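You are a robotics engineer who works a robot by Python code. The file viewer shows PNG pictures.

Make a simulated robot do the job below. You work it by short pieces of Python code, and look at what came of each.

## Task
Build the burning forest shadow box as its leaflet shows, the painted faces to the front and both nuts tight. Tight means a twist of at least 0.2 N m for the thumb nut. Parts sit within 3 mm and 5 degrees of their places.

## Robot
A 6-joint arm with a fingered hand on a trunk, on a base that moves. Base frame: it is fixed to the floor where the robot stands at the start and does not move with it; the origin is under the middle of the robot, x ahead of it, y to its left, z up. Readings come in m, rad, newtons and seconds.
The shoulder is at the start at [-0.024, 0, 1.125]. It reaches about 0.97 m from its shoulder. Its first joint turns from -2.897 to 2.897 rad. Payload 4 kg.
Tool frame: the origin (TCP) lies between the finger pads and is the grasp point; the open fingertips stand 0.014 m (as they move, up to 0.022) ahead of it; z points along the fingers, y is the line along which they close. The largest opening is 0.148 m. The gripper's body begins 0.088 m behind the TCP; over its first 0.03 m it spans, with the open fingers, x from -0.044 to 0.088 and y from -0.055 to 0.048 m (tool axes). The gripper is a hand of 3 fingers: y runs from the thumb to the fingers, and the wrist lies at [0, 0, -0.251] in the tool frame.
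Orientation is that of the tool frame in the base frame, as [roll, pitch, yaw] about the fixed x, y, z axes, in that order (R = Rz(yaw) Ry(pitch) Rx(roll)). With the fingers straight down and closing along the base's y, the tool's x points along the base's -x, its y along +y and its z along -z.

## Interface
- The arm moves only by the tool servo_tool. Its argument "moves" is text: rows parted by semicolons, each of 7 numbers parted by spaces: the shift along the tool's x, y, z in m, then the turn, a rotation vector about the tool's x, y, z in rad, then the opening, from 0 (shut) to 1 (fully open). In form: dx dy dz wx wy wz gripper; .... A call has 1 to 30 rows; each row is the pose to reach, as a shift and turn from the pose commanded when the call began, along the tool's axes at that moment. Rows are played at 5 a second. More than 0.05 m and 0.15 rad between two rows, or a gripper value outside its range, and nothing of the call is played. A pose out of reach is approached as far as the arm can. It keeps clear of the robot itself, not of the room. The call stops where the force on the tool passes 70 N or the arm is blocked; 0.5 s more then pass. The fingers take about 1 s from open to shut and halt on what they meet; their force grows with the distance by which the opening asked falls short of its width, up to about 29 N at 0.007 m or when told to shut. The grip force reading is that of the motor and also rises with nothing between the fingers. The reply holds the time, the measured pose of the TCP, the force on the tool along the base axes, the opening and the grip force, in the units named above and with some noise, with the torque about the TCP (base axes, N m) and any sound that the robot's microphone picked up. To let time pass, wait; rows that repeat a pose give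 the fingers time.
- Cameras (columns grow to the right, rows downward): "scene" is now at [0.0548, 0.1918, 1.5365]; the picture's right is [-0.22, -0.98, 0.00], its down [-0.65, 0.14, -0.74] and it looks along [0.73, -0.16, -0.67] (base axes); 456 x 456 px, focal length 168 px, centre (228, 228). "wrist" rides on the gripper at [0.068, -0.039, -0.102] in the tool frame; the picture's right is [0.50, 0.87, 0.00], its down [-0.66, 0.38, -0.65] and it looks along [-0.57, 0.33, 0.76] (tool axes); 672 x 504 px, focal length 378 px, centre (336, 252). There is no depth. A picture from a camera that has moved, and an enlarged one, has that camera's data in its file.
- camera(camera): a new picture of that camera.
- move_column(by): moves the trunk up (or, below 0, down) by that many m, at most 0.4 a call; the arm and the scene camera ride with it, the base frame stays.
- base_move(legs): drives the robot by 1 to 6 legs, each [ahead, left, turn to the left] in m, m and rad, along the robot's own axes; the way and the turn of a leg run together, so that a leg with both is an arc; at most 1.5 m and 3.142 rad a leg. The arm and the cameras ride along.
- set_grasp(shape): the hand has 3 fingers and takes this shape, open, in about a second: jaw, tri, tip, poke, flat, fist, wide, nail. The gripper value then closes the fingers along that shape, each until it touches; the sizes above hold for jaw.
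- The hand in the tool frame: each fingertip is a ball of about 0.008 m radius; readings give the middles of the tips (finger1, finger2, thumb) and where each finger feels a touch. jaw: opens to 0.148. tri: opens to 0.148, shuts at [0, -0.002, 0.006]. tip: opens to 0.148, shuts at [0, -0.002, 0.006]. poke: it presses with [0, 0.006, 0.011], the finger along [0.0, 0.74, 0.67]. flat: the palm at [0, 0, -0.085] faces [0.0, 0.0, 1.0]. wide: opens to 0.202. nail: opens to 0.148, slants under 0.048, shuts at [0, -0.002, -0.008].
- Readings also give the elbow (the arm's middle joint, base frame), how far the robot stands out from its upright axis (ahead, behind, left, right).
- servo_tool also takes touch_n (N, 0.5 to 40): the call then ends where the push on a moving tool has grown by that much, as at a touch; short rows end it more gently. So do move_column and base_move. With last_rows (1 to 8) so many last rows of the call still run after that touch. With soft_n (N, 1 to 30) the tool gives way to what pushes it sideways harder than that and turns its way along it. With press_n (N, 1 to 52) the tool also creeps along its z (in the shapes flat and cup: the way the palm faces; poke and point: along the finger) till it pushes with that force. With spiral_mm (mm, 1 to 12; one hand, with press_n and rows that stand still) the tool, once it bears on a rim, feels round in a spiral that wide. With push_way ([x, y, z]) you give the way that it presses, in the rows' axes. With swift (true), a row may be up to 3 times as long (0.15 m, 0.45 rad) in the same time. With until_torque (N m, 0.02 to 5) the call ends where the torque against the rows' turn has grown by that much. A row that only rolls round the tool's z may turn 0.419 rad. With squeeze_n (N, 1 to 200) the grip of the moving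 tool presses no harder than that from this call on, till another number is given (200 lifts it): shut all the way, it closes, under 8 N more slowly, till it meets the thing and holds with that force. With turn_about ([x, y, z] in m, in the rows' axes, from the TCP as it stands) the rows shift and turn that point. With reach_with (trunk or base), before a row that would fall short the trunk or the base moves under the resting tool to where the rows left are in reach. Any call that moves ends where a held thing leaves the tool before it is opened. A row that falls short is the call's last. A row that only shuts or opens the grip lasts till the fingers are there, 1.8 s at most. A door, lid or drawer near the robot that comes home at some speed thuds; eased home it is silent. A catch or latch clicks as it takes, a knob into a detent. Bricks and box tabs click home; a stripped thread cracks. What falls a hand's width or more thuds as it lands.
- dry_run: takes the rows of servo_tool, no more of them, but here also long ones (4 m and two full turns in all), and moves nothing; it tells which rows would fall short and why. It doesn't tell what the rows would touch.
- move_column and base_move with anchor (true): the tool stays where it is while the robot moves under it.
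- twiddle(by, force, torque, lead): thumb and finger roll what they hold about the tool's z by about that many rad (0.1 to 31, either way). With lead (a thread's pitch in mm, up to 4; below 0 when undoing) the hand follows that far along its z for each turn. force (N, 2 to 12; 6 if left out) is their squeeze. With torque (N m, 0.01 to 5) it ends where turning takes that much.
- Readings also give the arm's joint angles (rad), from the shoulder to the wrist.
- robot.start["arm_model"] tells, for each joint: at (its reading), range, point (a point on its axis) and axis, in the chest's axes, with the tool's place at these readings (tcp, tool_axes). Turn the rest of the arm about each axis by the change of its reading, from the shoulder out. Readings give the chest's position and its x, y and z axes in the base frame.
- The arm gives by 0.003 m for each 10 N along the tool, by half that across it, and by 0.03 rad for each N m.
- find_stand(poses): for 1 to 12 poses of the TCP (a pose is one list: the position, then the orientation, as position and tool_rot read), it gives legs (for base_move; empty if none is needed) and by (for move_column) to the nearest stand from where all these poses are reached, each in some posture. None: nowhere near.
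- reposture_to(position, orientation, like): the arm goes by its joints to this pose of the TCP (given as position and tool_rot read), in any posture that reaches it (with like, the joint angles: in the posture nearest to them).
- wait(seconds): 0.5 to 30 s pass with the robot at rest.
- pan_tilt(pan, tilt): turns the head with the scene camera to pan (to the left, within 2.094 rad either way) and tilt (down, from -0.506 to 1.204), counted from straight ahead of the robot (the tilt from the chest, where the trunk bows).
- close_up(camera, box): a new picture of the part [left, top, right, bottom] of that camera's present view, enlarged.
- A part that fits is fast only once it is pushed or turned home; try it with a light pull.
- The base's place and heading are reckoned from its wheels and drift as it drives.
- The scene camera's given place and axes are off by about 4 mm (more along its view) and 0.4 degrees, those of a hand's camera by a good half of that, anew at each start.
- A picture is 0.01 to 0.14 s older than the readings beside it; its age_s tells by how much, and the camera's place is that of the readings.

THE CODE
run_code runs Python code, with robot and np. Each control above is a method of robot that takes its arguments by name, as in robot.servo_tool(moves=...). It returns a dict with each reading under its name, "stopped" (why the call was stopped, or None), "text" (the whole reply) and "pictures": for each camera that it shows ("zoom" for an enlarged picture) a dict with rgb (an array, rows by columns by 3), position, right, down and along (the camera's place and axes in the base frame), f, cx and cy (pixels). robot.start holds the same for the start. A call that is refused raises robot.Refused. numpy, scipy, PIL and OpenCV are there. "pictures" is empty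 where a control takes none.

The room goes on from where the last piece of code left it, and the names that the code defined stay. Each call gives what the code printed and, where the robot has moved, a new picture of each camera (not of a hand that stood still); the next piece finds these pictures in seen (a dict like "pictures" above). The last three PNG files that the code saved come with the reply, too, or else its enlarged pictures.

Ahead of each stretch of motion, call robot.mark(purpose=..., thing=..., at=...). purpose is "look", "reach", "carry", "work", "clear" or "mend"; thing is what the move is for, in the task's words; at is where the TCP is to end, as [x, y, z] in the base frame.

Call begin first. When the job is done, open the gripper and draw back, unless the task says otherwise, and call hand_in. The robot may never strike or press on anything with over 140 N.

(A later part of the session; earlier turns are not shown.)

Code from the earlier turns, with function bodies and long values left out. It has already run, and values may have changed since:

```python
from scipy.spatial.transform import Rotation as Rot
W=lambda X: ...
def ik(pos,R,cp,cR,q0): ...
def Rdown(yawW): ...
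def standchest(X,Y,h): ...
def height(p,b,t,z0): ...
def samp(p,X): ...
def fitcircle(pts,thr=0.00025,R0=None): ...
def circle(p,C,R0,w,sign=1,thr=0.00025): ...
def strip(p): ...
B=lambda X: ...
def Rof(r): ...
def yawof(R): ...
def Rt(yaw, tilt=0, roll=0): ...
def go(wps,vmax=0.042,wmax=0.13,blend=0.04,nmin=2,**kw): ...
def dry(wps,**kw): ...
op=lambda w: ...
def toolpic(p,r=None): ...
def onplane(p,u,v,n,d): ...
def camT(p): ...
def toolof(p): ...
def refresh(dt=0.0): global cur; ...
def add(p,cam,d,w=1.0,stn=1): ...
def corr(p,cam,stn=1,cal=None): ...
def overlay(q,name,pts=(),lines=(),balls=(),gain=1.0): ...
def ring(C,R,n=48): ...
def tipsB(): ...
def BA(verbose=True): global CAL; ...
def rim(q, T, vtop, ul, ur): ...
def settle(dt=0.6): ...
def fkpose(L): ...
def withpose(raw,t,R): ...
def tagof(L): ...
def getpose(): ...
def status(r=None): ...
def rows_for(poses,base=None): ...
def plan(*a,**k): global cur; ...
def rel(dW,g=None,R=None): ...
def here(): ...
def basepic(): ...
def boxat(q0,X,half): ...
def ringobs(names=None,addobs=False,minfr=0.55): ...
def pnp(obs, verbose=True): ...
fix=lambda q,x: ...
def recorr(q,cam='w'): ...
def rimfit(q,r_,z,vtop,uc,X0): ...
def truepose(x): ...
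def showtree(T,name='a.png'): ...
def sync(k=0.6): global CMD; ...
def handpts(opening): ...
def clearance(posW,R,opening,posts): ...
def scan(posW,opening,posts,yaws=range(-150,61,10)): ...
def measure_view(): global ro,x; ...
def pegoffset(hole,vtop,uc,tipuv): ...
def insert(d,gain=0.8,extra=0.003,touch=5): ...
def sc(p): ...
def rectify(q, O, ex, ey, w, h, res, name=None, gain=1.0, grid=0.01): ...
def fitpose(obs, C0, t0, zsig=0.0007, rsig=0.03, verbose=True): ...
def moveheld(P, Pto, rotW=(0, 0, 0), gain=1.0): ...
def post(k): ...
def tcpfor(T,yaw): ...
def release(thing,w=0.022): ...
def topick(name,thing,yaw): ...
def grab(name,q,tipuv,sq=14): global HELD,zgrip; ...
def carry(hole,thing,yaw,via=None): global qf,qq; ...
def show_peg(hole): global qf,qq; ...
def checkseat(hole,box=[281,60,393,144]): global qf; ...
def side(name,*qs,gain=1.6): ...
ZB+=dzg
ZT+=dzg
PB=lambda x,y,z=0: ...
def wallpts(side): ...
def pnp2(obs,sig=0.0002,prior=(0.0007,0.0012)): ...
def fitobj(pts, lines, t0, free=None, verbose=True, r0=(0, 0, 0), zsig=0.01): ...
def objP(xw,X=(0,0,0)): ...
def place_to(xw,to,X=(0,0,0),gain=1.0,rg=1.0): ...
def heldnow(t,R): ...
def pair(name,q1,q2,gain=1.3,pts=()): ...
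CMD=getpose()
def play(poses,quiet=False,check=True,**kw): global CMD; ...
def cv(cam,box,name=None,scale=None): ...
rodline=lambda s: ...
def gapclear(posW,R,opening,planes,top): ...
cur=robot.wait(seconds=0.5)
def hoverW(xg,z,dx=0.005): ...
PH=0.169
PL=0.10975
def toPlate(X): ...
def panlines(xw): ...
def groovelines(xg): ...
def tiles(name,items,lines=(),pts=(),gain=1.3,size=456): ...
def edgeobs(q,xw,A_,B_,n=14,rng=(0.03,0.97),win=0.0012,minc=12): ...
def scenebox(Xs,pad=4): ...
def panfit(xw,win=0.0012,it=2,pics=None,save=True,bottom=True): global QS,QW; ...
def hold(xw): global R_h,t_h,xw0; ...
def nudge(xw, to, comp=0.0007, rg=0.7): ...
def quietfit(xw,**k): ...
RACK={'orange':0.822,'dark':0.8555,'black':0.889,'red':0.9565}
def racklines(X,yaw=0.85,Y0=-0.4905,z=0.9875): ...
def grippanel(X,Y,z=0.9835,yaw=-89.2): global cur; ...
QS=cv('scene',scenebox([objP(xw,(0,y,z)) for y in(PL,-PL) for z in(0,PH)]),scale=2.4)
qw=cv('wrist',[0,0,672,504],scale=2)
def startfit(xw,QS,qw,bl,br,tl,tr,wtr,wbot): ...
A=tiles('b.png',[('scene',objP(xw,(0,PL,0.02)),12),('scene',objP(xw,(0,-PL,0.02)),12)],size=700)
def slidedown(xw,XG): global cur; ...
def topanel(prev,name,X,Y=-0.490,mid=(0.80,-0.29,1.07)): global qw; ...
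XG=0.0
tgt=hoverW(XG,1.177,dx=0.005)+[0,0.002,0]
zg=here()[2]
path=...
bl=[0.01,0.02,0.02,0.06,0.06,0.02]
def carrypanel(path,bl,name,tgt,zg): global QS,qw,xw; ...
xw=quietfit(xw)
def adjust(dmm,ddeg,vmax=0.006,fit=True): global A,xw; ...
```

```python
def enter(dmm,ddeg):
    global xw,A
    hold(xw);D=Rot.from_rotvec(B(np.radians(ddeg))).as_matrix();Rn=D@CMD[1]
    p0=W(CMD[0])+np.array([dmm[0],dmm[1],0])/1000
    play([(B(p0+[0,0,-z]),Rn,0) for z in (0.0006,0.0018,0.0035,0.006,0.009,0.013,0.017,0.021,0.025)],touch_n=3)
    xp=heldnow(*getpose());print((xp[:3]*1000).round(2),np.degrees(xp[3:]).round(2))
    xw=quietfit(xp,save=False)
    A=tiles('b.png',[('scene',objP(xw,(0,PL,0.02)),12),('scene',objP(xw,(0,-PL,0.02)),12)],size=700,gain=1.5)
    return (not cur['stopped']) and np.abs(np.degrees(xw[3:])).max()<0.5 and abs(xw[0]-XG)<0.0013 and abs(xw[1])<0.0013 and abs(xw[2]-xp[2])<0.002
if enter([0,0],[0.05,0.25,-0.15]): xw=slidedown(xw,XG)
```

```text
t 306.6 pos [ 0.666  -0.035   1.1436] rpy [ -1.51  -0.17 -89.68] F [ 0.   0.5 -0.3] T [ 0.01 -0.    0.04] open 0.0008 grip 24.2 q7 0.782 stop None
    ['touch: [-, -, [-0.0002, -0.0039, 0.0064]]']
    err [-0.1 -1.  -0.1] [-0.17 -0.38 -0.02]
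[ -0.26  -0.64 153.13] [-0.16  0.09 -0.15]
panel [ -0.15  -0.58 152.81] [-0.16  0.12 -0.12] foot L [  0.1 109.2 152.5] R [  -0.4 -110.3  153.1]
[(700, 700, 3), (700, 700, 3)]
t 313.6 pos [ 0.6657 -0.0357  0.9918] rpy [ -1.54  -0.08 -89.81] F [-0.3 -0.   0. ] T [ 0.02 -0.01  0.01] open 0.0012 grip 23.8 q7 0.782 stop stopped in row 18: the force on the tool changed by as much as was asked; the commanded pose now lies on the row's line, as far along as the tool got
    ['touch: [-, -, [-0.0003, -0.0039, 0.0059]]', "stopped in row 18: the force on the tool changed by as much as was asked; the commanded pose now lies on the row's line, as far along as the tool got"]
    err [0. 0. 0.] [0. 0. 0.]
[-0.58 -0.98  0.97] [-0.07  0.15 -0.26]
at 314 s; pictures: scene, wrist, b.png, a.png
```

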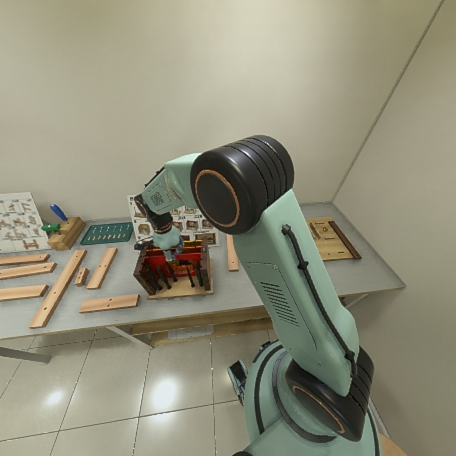

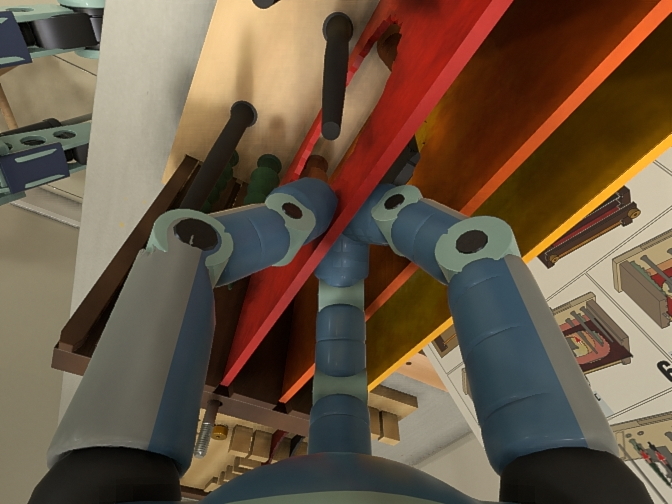

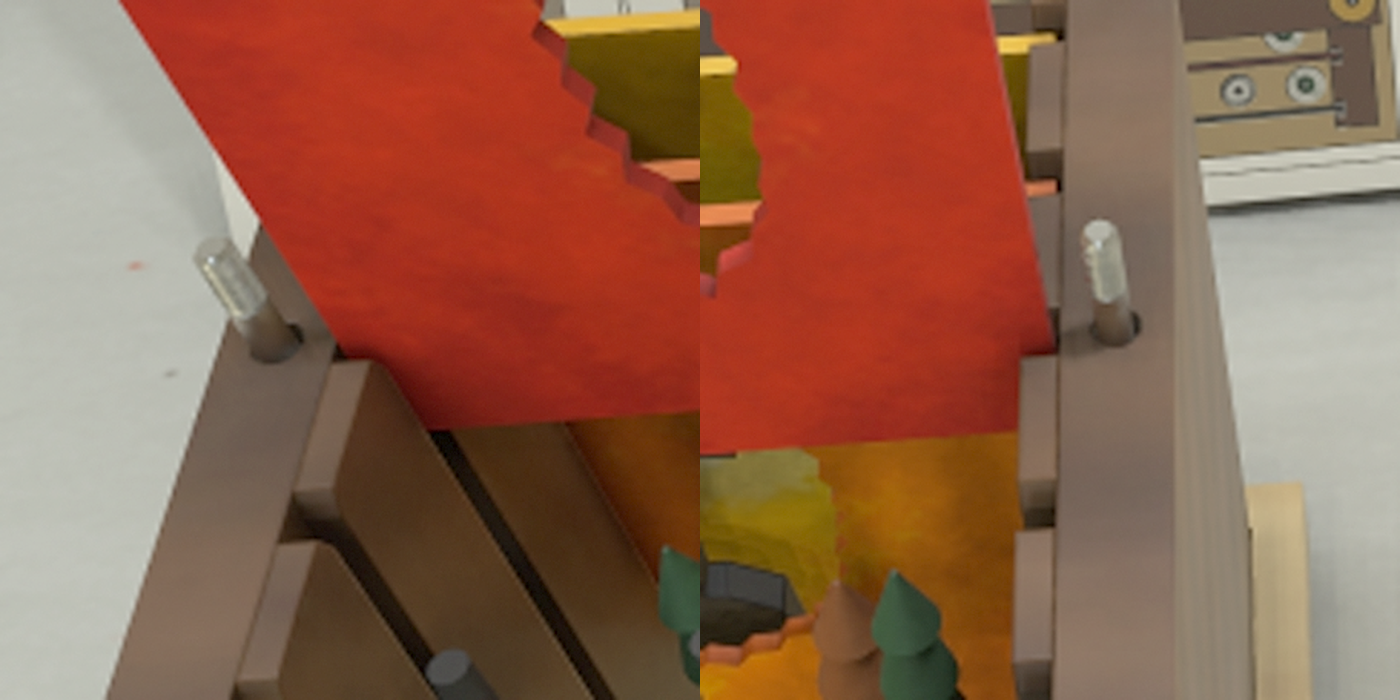

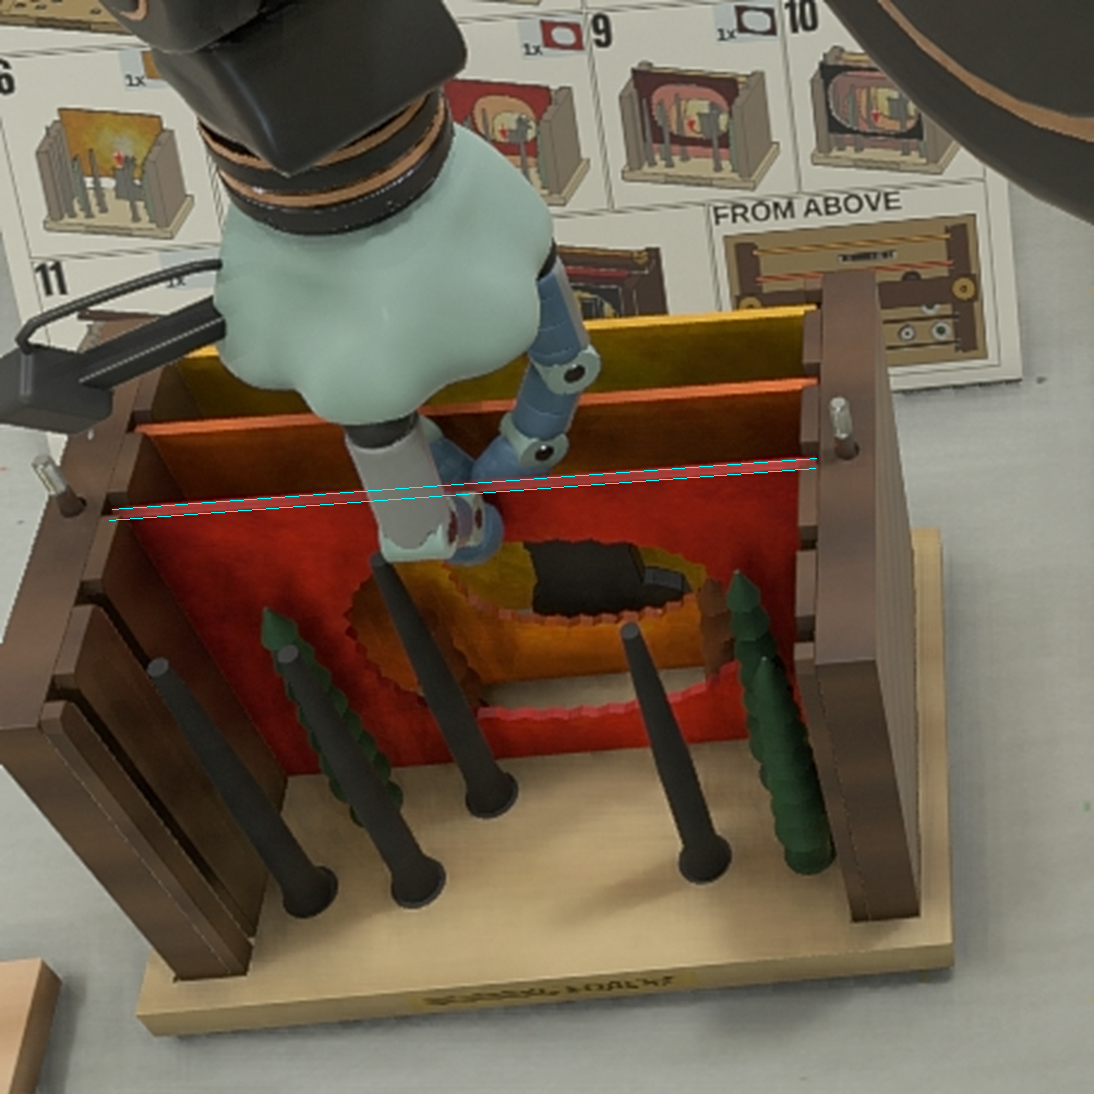

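```python
posts={k:(*W(PB(x_,y_))[:2],ZB+0.158,0.0035,0.03) for k,(x_,y_) in dict(kM=(-.016,.028),kF2=(-.048,.05),kF3=(-.048,-.052),kF1=(-.048,.086)).items()}
for xg in(-0.032,-0.064):
  for dy in(0,-0.004):
    for o in(0.002,0.014,0.02):
        p=W(PB(xg+0.004,dy,0.165));print(xg,dy,o,{k:round(v*1000,1) for k,v in clearance(p,Rt(-89.5),o,posts).items()},gapclear(p,Rt(-89.5),o,[W(PB(xg+0.032,0))[0]],ZB+0.170))
topanel('red panel','dark red panel',RACK['dark']-0.0005,Y=-0.4905,mid=(0.77,-0.29,1.075))
```

```text
-0.032 0 0.002 {'kM': np.float64(3.3), 'kF2': np.float64(33.0), 'kF3': np.float64(34.6), 'kF1': np.float64(60.6)} [6.1]
-0.032 0 0.014 {'kM': np.float64(-1.7), 'kF2': np.float64(31.2), 'kF3': np.float64(32.6), 'kF1': np.float64(58.8)} [3.4]
-0.032 0 0.02 {'kM': np.float64(-4.2), 'kF2': np.float64(30.4), 'kF3': np.float64(31.8), 'kF1': np.float64(57.8)} [2.0]
-0.032 -0.004 0.002 {'kM': np.float64(6.8), 'kF2': np.float64(36.1), 'kF3': np.float64(31.5), 'kF1': np.float64(63.7)} [6.1]
-0.032 -0.004 0.014 {'kM': np.float64(1.8), 'kF2': np.float64(34.1), 'kF3': np.float64(29.7), 'kF1': np.float64(61.9)} [3.4]
-0.032 -0.004 0.02 {'kM': np.float64(-0.6), 'kF2': np.float64(33.2), 'kF3': np.float64(29.1), 'kF1': np.float64(60.9)} [1.9]
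-0.064 0 0.002 {'kM': np.float64(25.5), 'kF2': np.float64(22.7), 'kF3': np.float64(24.2), 'kF1': np.float64(50.2)} [6.1]
-0.064 0 0.014 {'kM': np.float64(21.6), 'kF2': np.float64(18.3), 'kF3': np.float64(20.1), 'kF1': np.float64(48.0)} [3.4]
-0.064 0 0.02 {'kM': np.float64(19.7), 'kF2': np.float64(15.9), 'kF3': np.float64(17.8), 'kF1': np.float64(46.5)} [2.0]
-0.064 -0.004 0.002 {'kM': np.float64(26.4), 'kF2': np.float64(25.7), 'kF3': np.float64(21.1), 'kF1': np.float64(53.3)} [6.1]
-0.064 -0.004 0.014 {'kM': np.float64(22.6), 'kF2': np.float64(22.0), 'kF3': np.float64(16.5), 'kF1': np.float64(51.2)} [3.4]
-0.064 -0.004 0.02 {'kM': np.float64(20.6), 'kF2': np.float64(19.6), 'kF3': np.float64(14.1), 'kF1': np.float64(49.8)} [1.9]
t 318.4 pos [ 0.862  -0.4895  1.0056] rpy [  0.02   0.41 -89.09] F [ 0.4 -0.3  0.6] T [-0.    0.03  0.01] open 0.0207 grip 0.0 q7 -0.229 stop None
    err [ 2.5  1.  -0.4] [0.02 0.41 0.11]
at 318 s; pictures: scene, wrist, c.png
```

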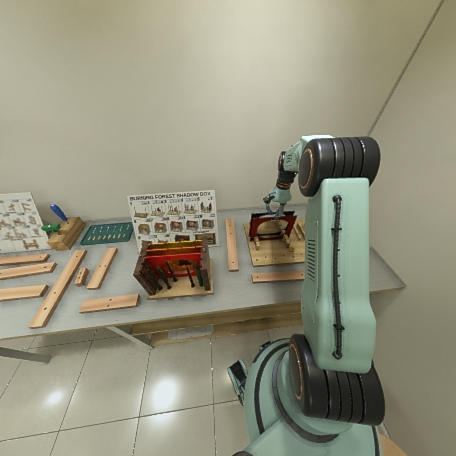

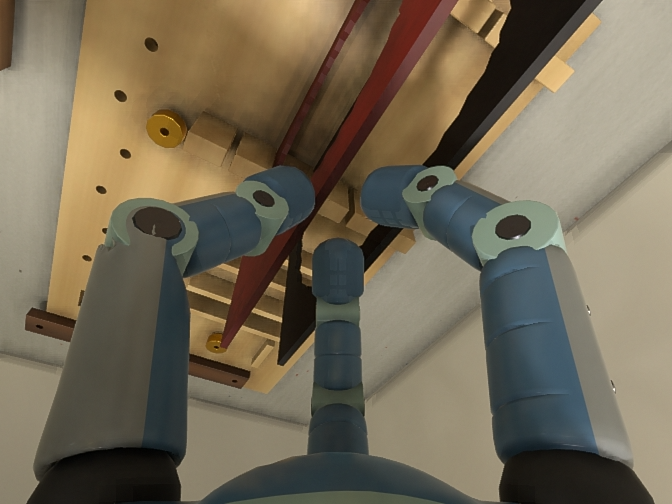

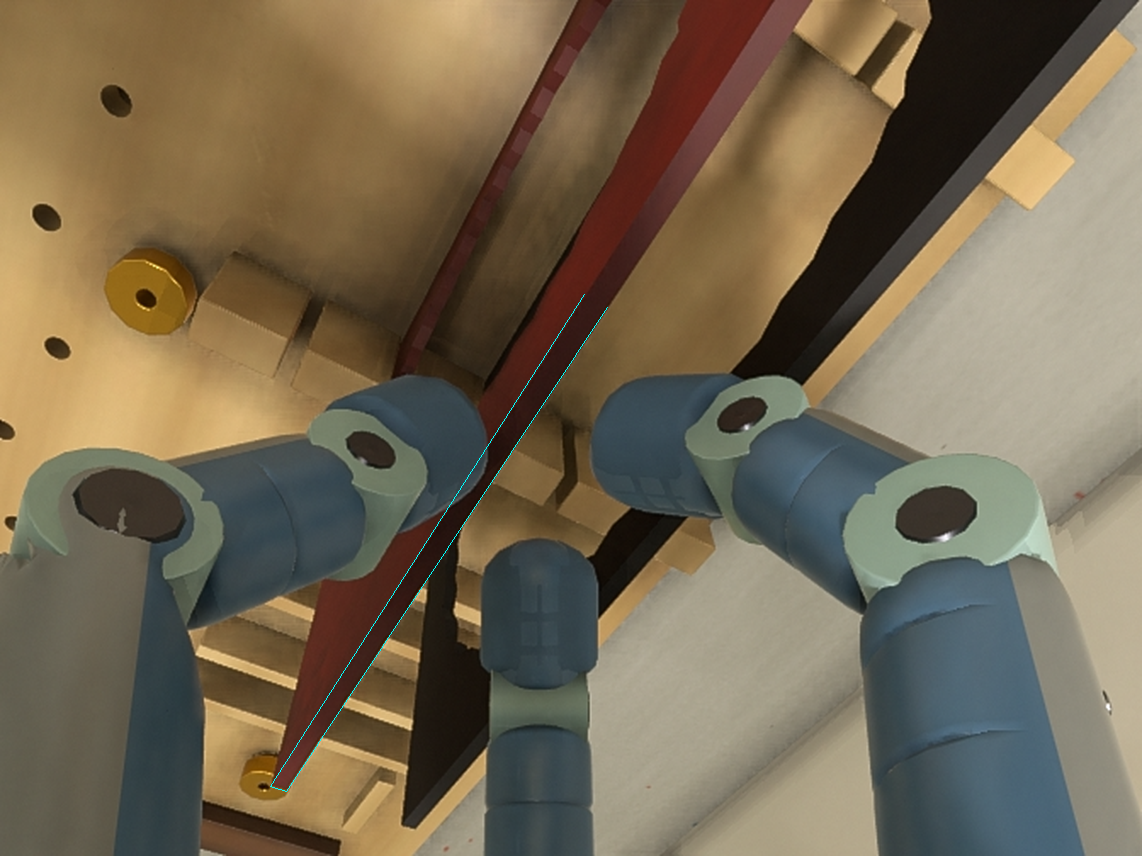

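```python
sync(0.7)
ok=grippanel(0.8593,-0.498,z=0.9845)
XG=-0.032
h0=W(CMD[0]);hh=here();zg=hh[2];dyg=hh[1]+0.4905;print(dyg)
tgt=hoverW(XG,1.177,dx=0.004)+[0,dyg+0.0008,0]
path=[((h0[0],h0[1],1.04),Rt(-89.2),0),((0.80,-0.46,1.16),None,0),((0.745,-0.33,1.21),None,0),((0.70,-0.2,1.21),None,0),((tgt[0],tgt[1],1.21),Rt(-89.6),0),(tgt,Rt(-89.6),0)]
bl=[0.012,0.05,0.06,0.06,0.02]
dry(path,vmax=0.035,blend=bl)
```

```text
t 319.9 pos [ 0.8604 -0.4971  0.9842] rpy [ -0.    -0.11 -89.08] F [ 0.7  0.5 -0.3] T [-0.02 -0.01  0.01] open 0.0207 grip 0.1 q7 -0.236 stop None
    err [ 1.1  0.9 -0.3] [-0.   -0.11  0.12]
t 321.0 pos [ 0.8596 -0.4969  0.9835] rpy [ -0.11  -0.09 -89.09] F [ 0.4 -0.  -1.2] T [ 0.    0.   -0.01] open 0.0063 grip 16.3 q7 -0.236 stop None
    ['mean force: [-0.06, 0.01, 0.03]', 'touch: [[0.0057, -0.0028, 0.0063], -, [-0.0002, -0.0064, 0.0058]]']
    err [ 0.3  1.1 -1. ] [-0.11 -0.09  0.11]
grip 24.1 0.006 [[0.0049, 0.0021, 0.0051], [-0.0066, 0.0046, 0.0041], [0.0003, -0.0103, 0.0057]]
-0.006557231828030141
21 rows: every row is in reach
fingertips at the last pose, as now bent (base frame): [[0.624, 0.128, 1.169], [0.628, 0.119, 1.17], [0.612, 0.121, 1.169]]
at 322 s; pictures: scene, wrist
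```

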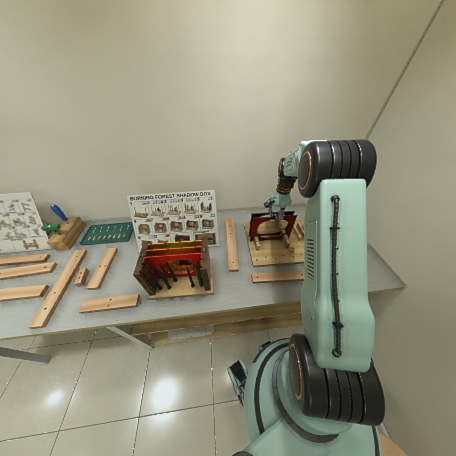

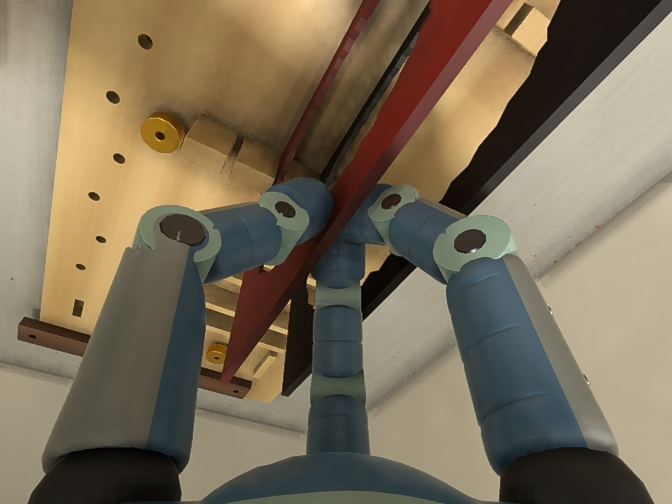

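```python
carrypanel(path,bl,'dark red panel',tgt,zg)
xw[1]-=dyg
overlay(QS,'a.png',lines=panlines(xw)+groovelines(XG),gain=1.5);overlay(qw,'c.png',lines=panlines(xw)+groovelines(XG),gain=1.5)
```

```text
25 [array([ 0.661, -0.104,  1.21 ]), array([ 0.648, -0.073,  1.21 ]), array([ 0.64 , -0.053,  1.21 ]), array([ 0.635, -0.042,  1.21 ]), array([ 0.635, -0.042,  1.203]), array([ 0.635, -0.042,  1.192]), array([ 0.635, -0.042,  1.182]), array([ 0.635, -0.042,  1.177])]
t 326.8 pos [ 0.6334 -0.0415  1.176 ] rpy [  0.15   0.1  -89.59] F [ 0.6 -0.2 -0.8] T [ 0.02  0.   -0.02] open 0.0061 grip 24.4 q7 0.836 stop None
    ['touch: [-, -, [-0.0002, -0.0052, 0.0056]]']
    err [-1.9  0.7 -1. ] [0.15 0.1  0.01]
at 327 s; pictures: scene, wrist, a.png, c.png
```

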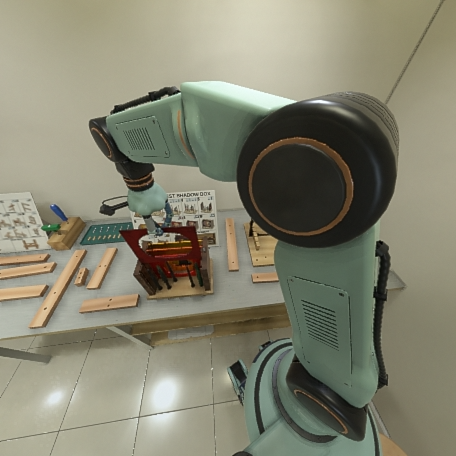

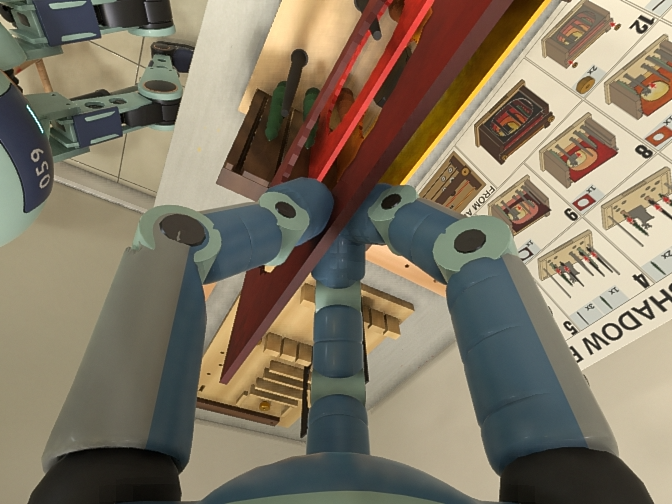

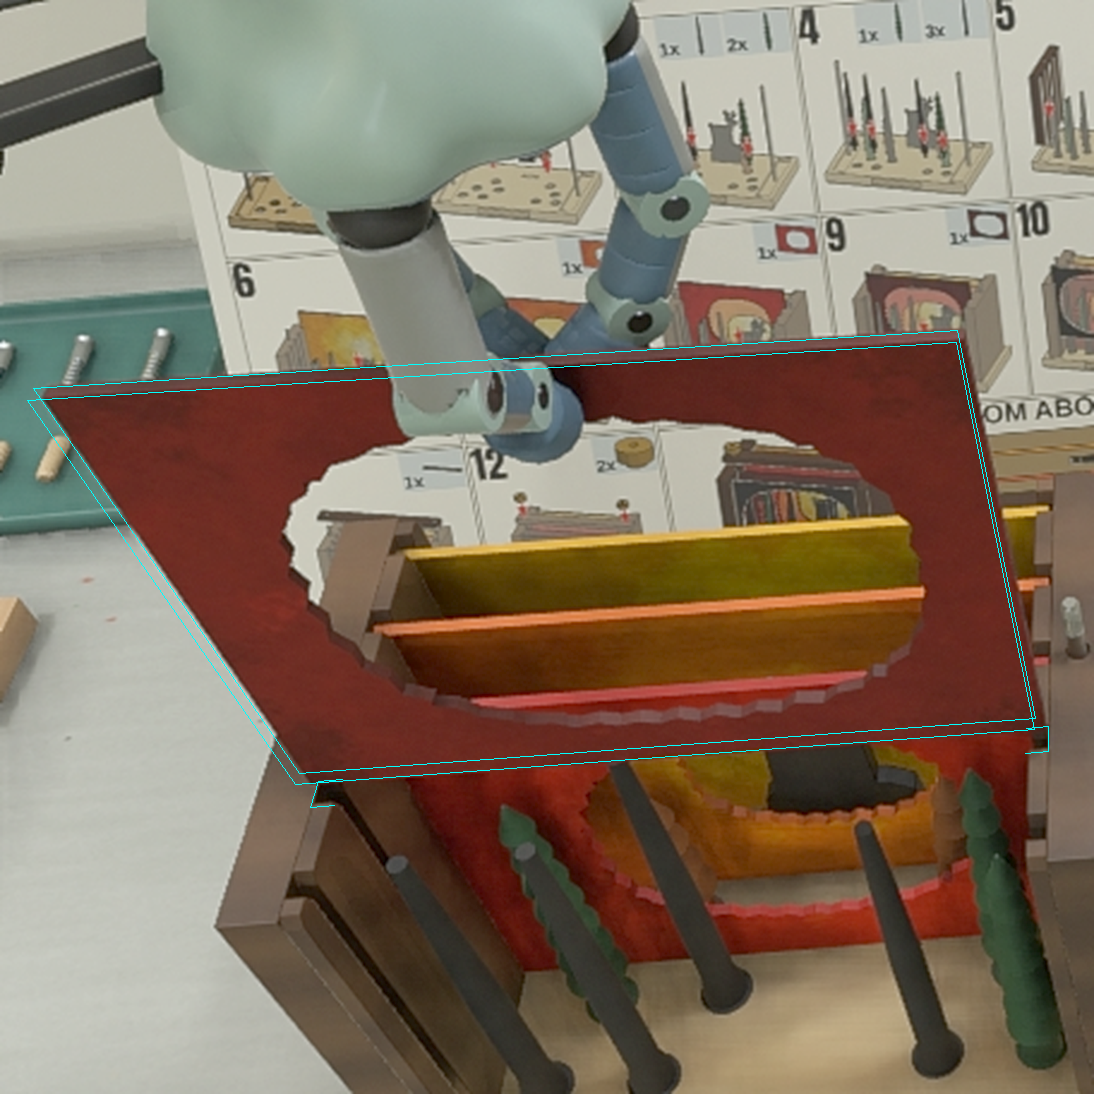

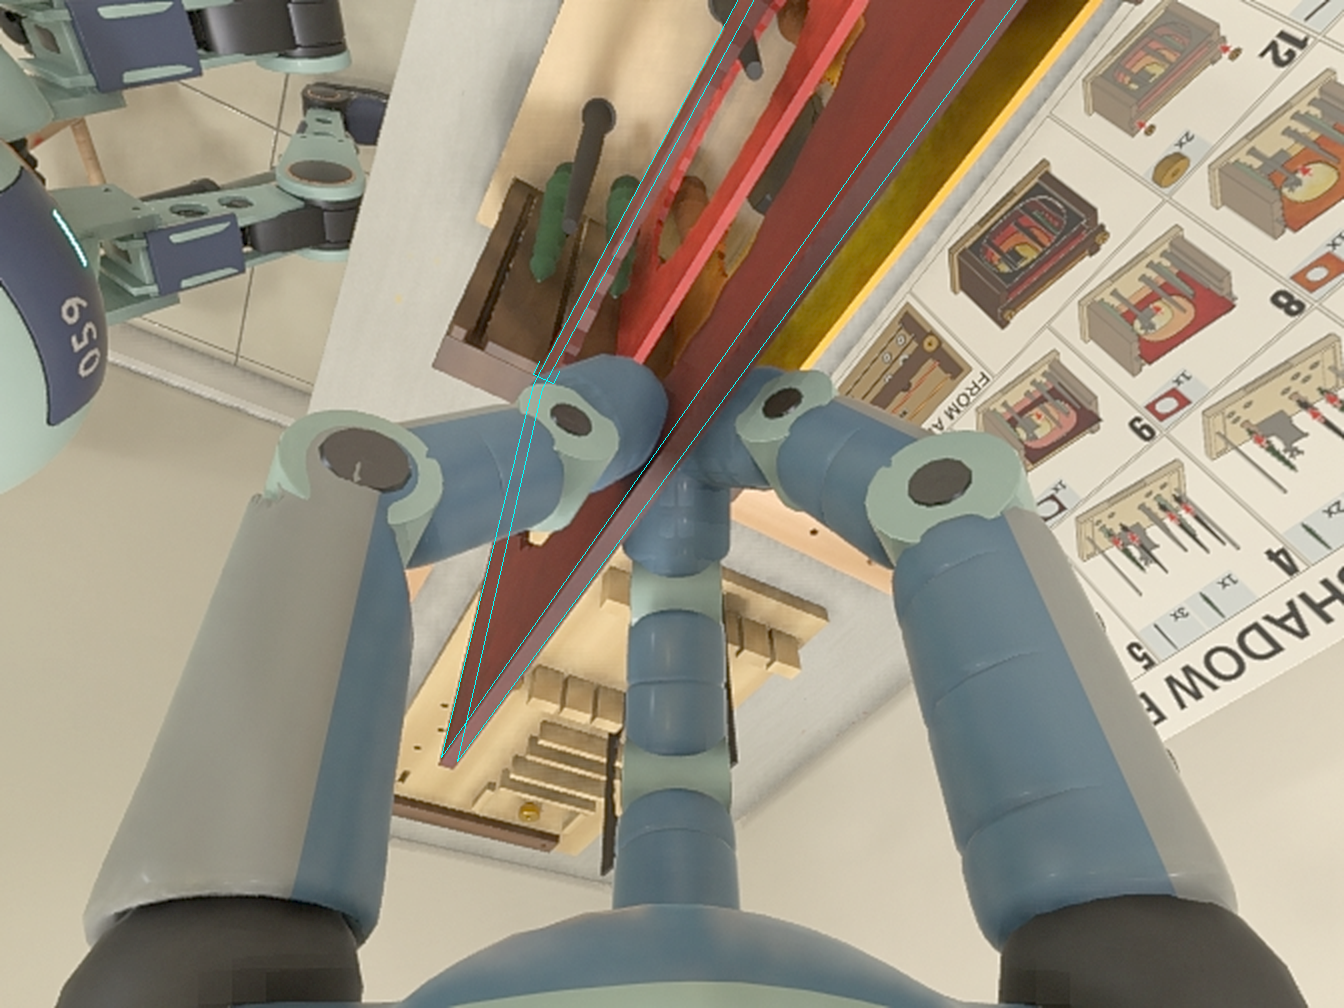

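```python
xw=startfit(xw,QS,qw,(312,781),(1042,729),(42,387),(962,331),(454,768),[(739,0),(652,168)])
xw=quietfit(xw)
```

```text
pose mm [-33.41  -1.2  185.52] deg [-0.55  0.02 -0.57] +- [0.18 0.26 0.22] [0.12 0.08 0.11] 
res mm [-1.21  0.21  0.47 -0.16  0.4  -0.01 -0.21 -0.34 -0.28 -0.34 -0.87  0.28]
panel [-34.29  -2.32 185.84] [-0.45  0.37 -0.36] foot L [-33.6 107.4 185. ] R [ -35.  -112.1  186.7]
at 327 s; pictures: a.png, c.png
```

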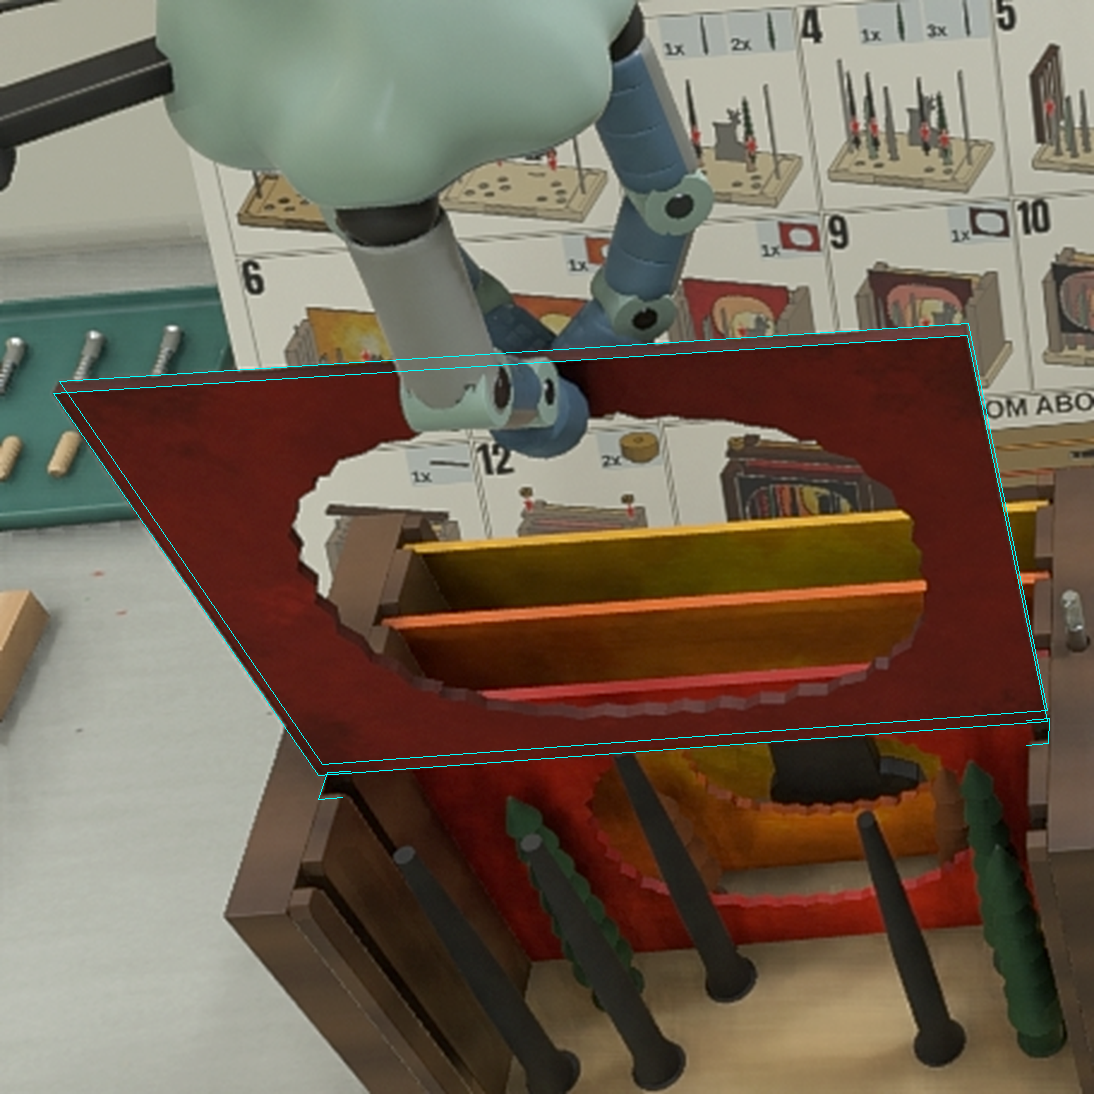

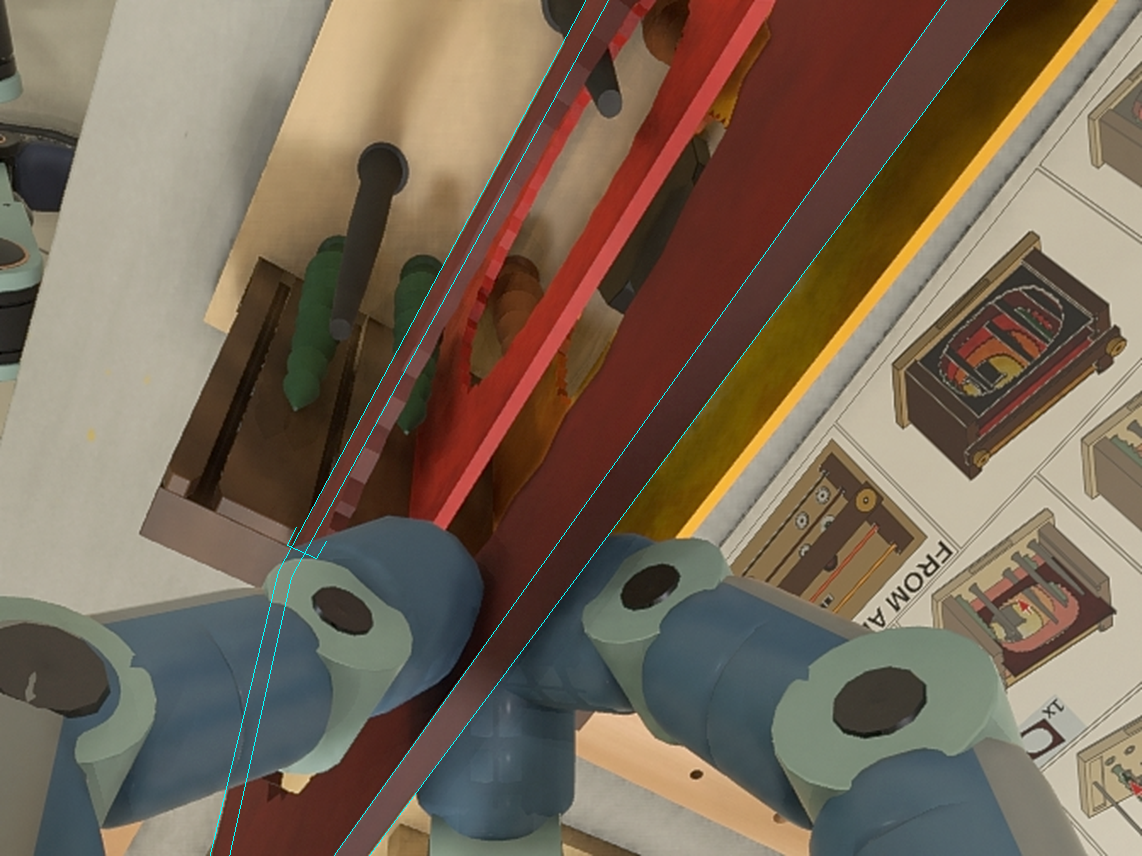

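```python
adjust([0.4,1.2,-8.8],[0.4,-0.3,0.25])
```

```text
t 327.9 pos [ 0.6351 -0.0412  1.1663] rpy [  0.45   0.43 -89.38] F [0.3 0.2 0.1] T [ 0.03 -0.03  0.03] open 0.0061 grip 24.2 q7 0.831 stop None
    ['touch: [-, -, [0.0001, -0.0059, 0.0051]]']
    err [-0.7 -0.1 -1.9] [ 0.15  0.03 -0.03]
[-31.81  -1.02 176.16] [-0.11  0.07 -0.15]
panel [-31.92  -0.44 177.37] [-0.07 -0.04 -0.11] foot L [-31.7 109.3 177.2] R [ -32.1 -110.2  177.5]
[(700, 700, 3), (700, 700, 3)]
at 328 s; pictures: scene, wrist, b.png
```

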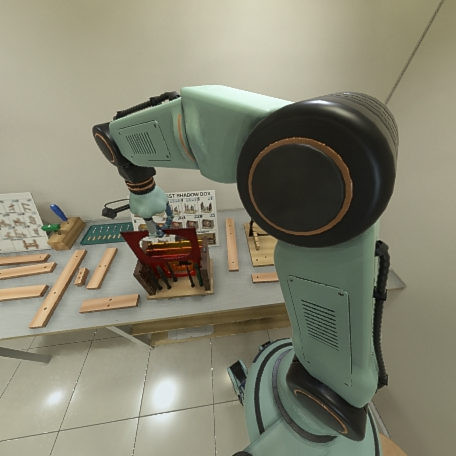

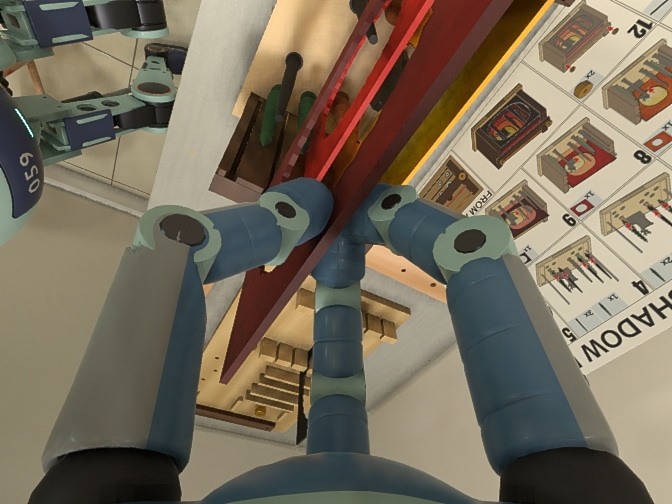

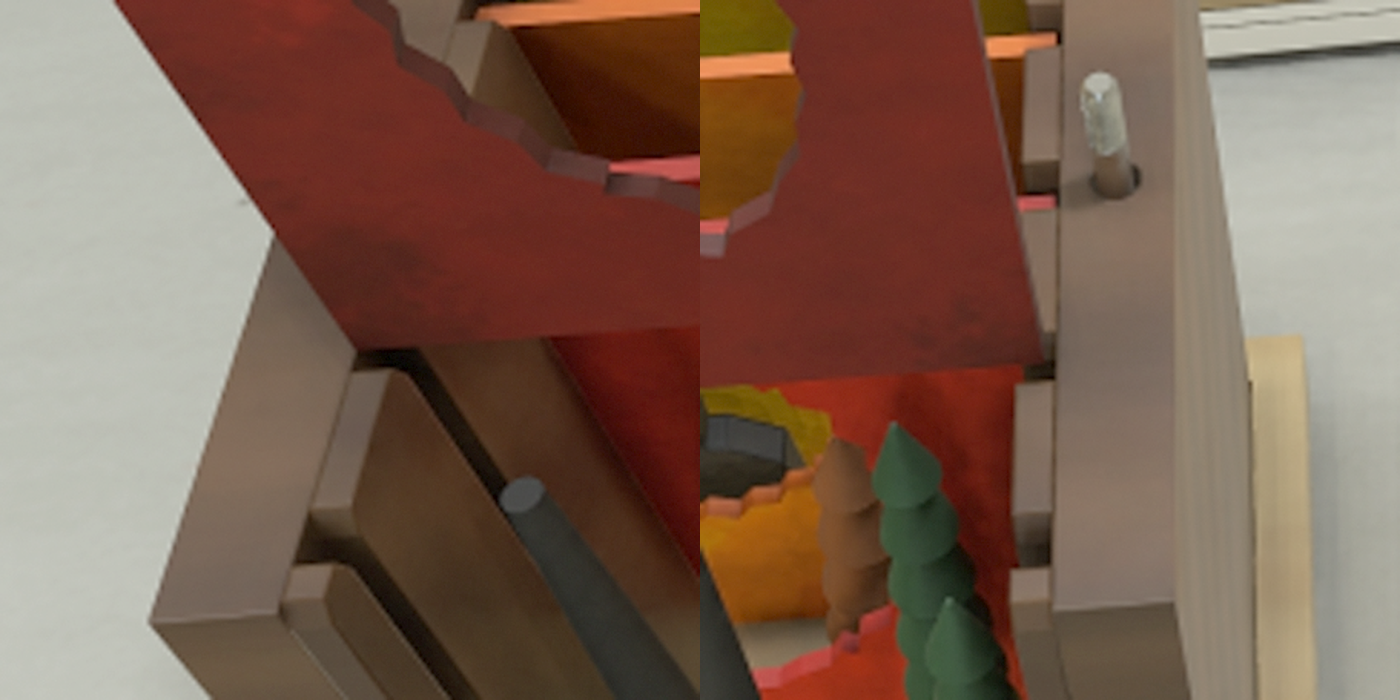

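```python
if enter([0,0.2],[0,0,0]): xw=slidedown(xw,XG)
```

```text
t 330.2 pos [ 0.6347 -0.0411  1.1411] rpy [  0.5    0.39 -89.35] F [-0.3  0.5 -0.3] T [ 0.    0.01 -0.01] open 0.0061 grip 23.8 q7 0.833 stop None
    ['touch: [-, -, [0.0007, -0.0053, 0.0051]]']
    err [-1.1 -0.2 -2.1] [ 0.19 -0.   -0.  ]
[-32.18  -0.47 152.19] [-0.11 -0.08 -0.08]
panel [-32.16  -0.28 151.95] [-0.2  -0.07 -0.13] foot L [-31.9 109.5 151.6] R [ -32.4 -110.   152.3]
[(700, 700, 3), (700, 700, 3)]
t 337.2 pos [ 0.6342 -0.0408  0.9908] rpy [  0.57   0.56 -89.22] F [0.3 0.4 1. ] T [-0.03  0.01 -0.01] open 0.0057 grip 24.4 q7 0.841 stop stopped in row 18: the force on the tool changed by as much as was asked; the commanded pose now lies on the row's line, as far along as the tool got
    ['touch: [-, -, [-0.0004, -0.0047, 0.0048]]', "stopped in row 18: the force on the tool changed by as much as was asked; the commanded pose now lies on the row's line, as far along as the tool got"]
    err [0. 0. 0.] [0. 0. 0.]
[-32.45   0.5    1.66] [-0.03 -0.14  0.01]
at 337 s; pictures: scene, wrist, b.png, a.png
```

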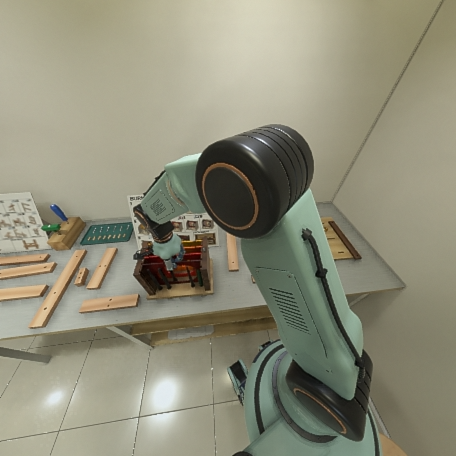

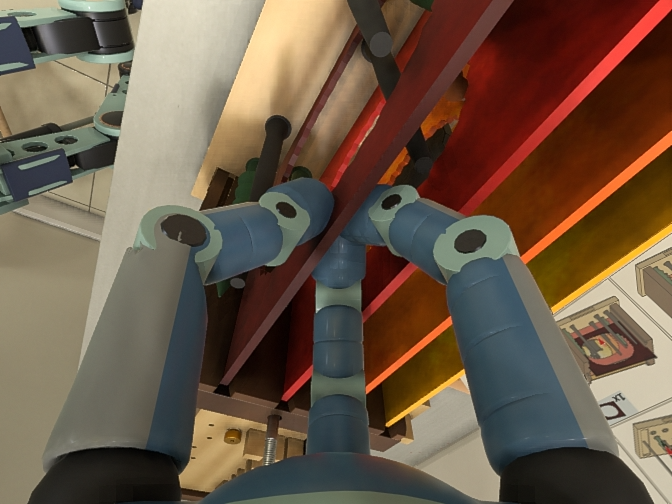

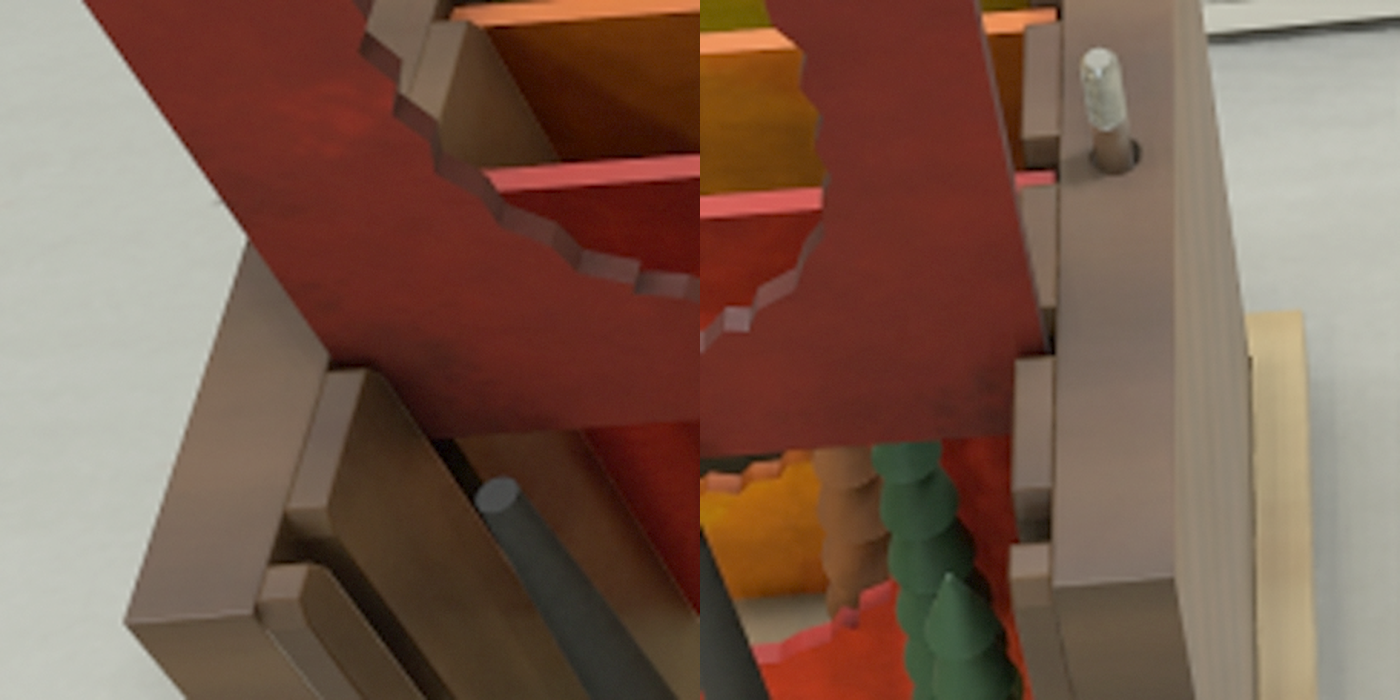

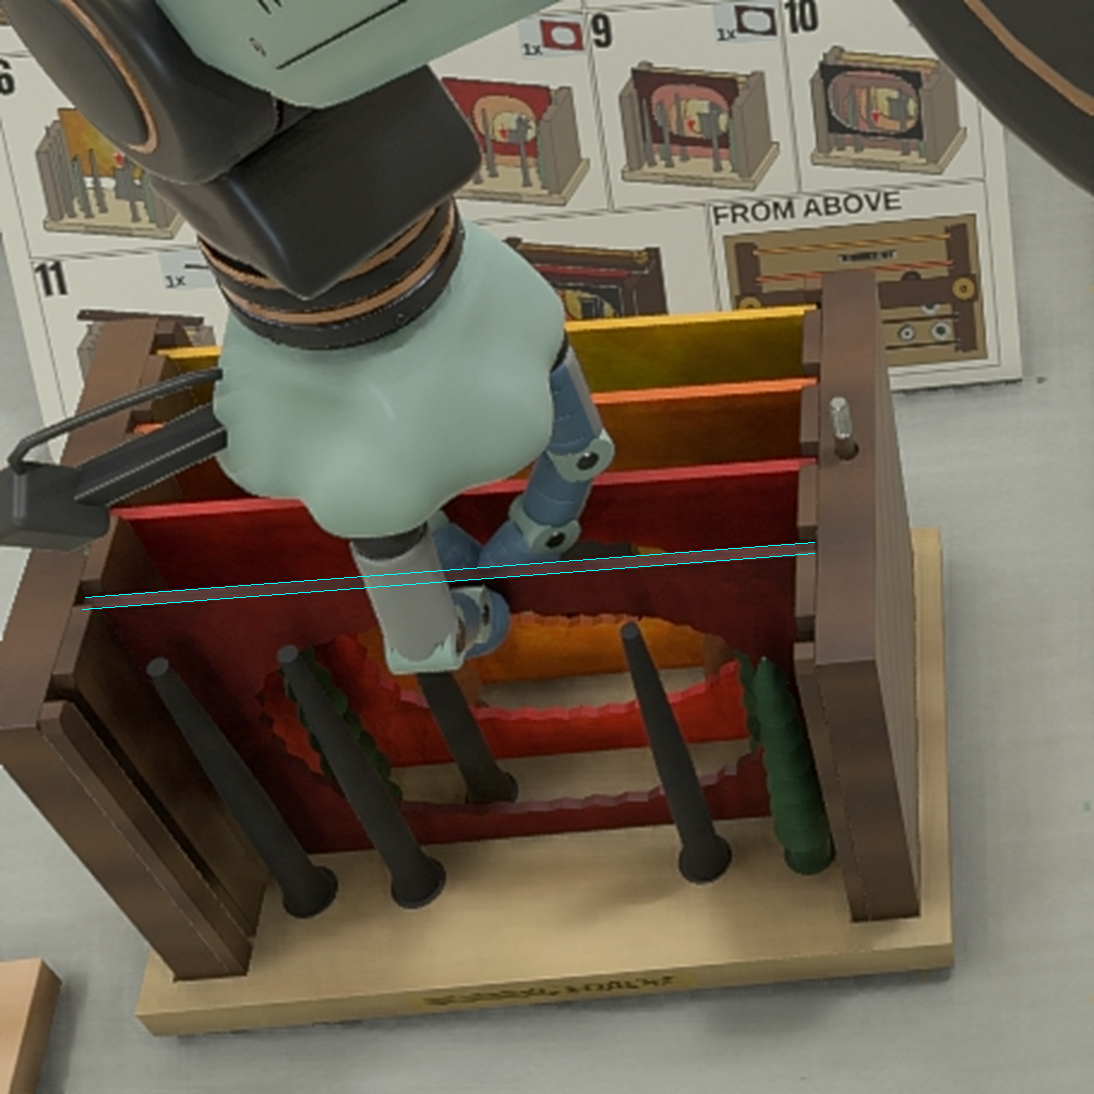

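```python
release('dark red panel',0.015)
h0=W(CMD[0]);X=RACK['black']-0.0003;gx=X+0.004;Y=-0.4905
robot.mark(purpose='reach',thing='black panel',at=list(B([gx,Y,0.985])))
go([((h0[0],h0[1],1.025),None,op(0.015)),((h0[0]+0.005,h0[1]-0.003,1.065),None,op(0.021)),((0.77,-0.29,1.075),None,None),((gx,Y,1.05),Rt(-89.2),op(0.021)),((gx,Y,1.006),Rt(-89.2),op(0.021))],blend=[0.01,0.03,0.1,0.03])
qw=cv('wrist',[100,0,604,378],scale=1.7);overlay(qw,'c.png',lines=racklines(X),gain=1.4)
QS=cv('scene',[135,215,225,305],scale=2.4);overlay(QS,'a.png',gain=1.4)
```

```text
t 342.1 pos [ 0.8945 -0.4898  1.0065] rpy [  0.02  -0.07 -89.32] F [-0.6 -0.   0.7] T [-0.01  0.02  0.  ] open 0.021 grip 0.0 q7 -0.201 stop None
    err [1.8 0.7 0.5] [ 0.02 -0.07 -0.12]
at 342 s; pictures: scene, wrist, c.png, a.png
```

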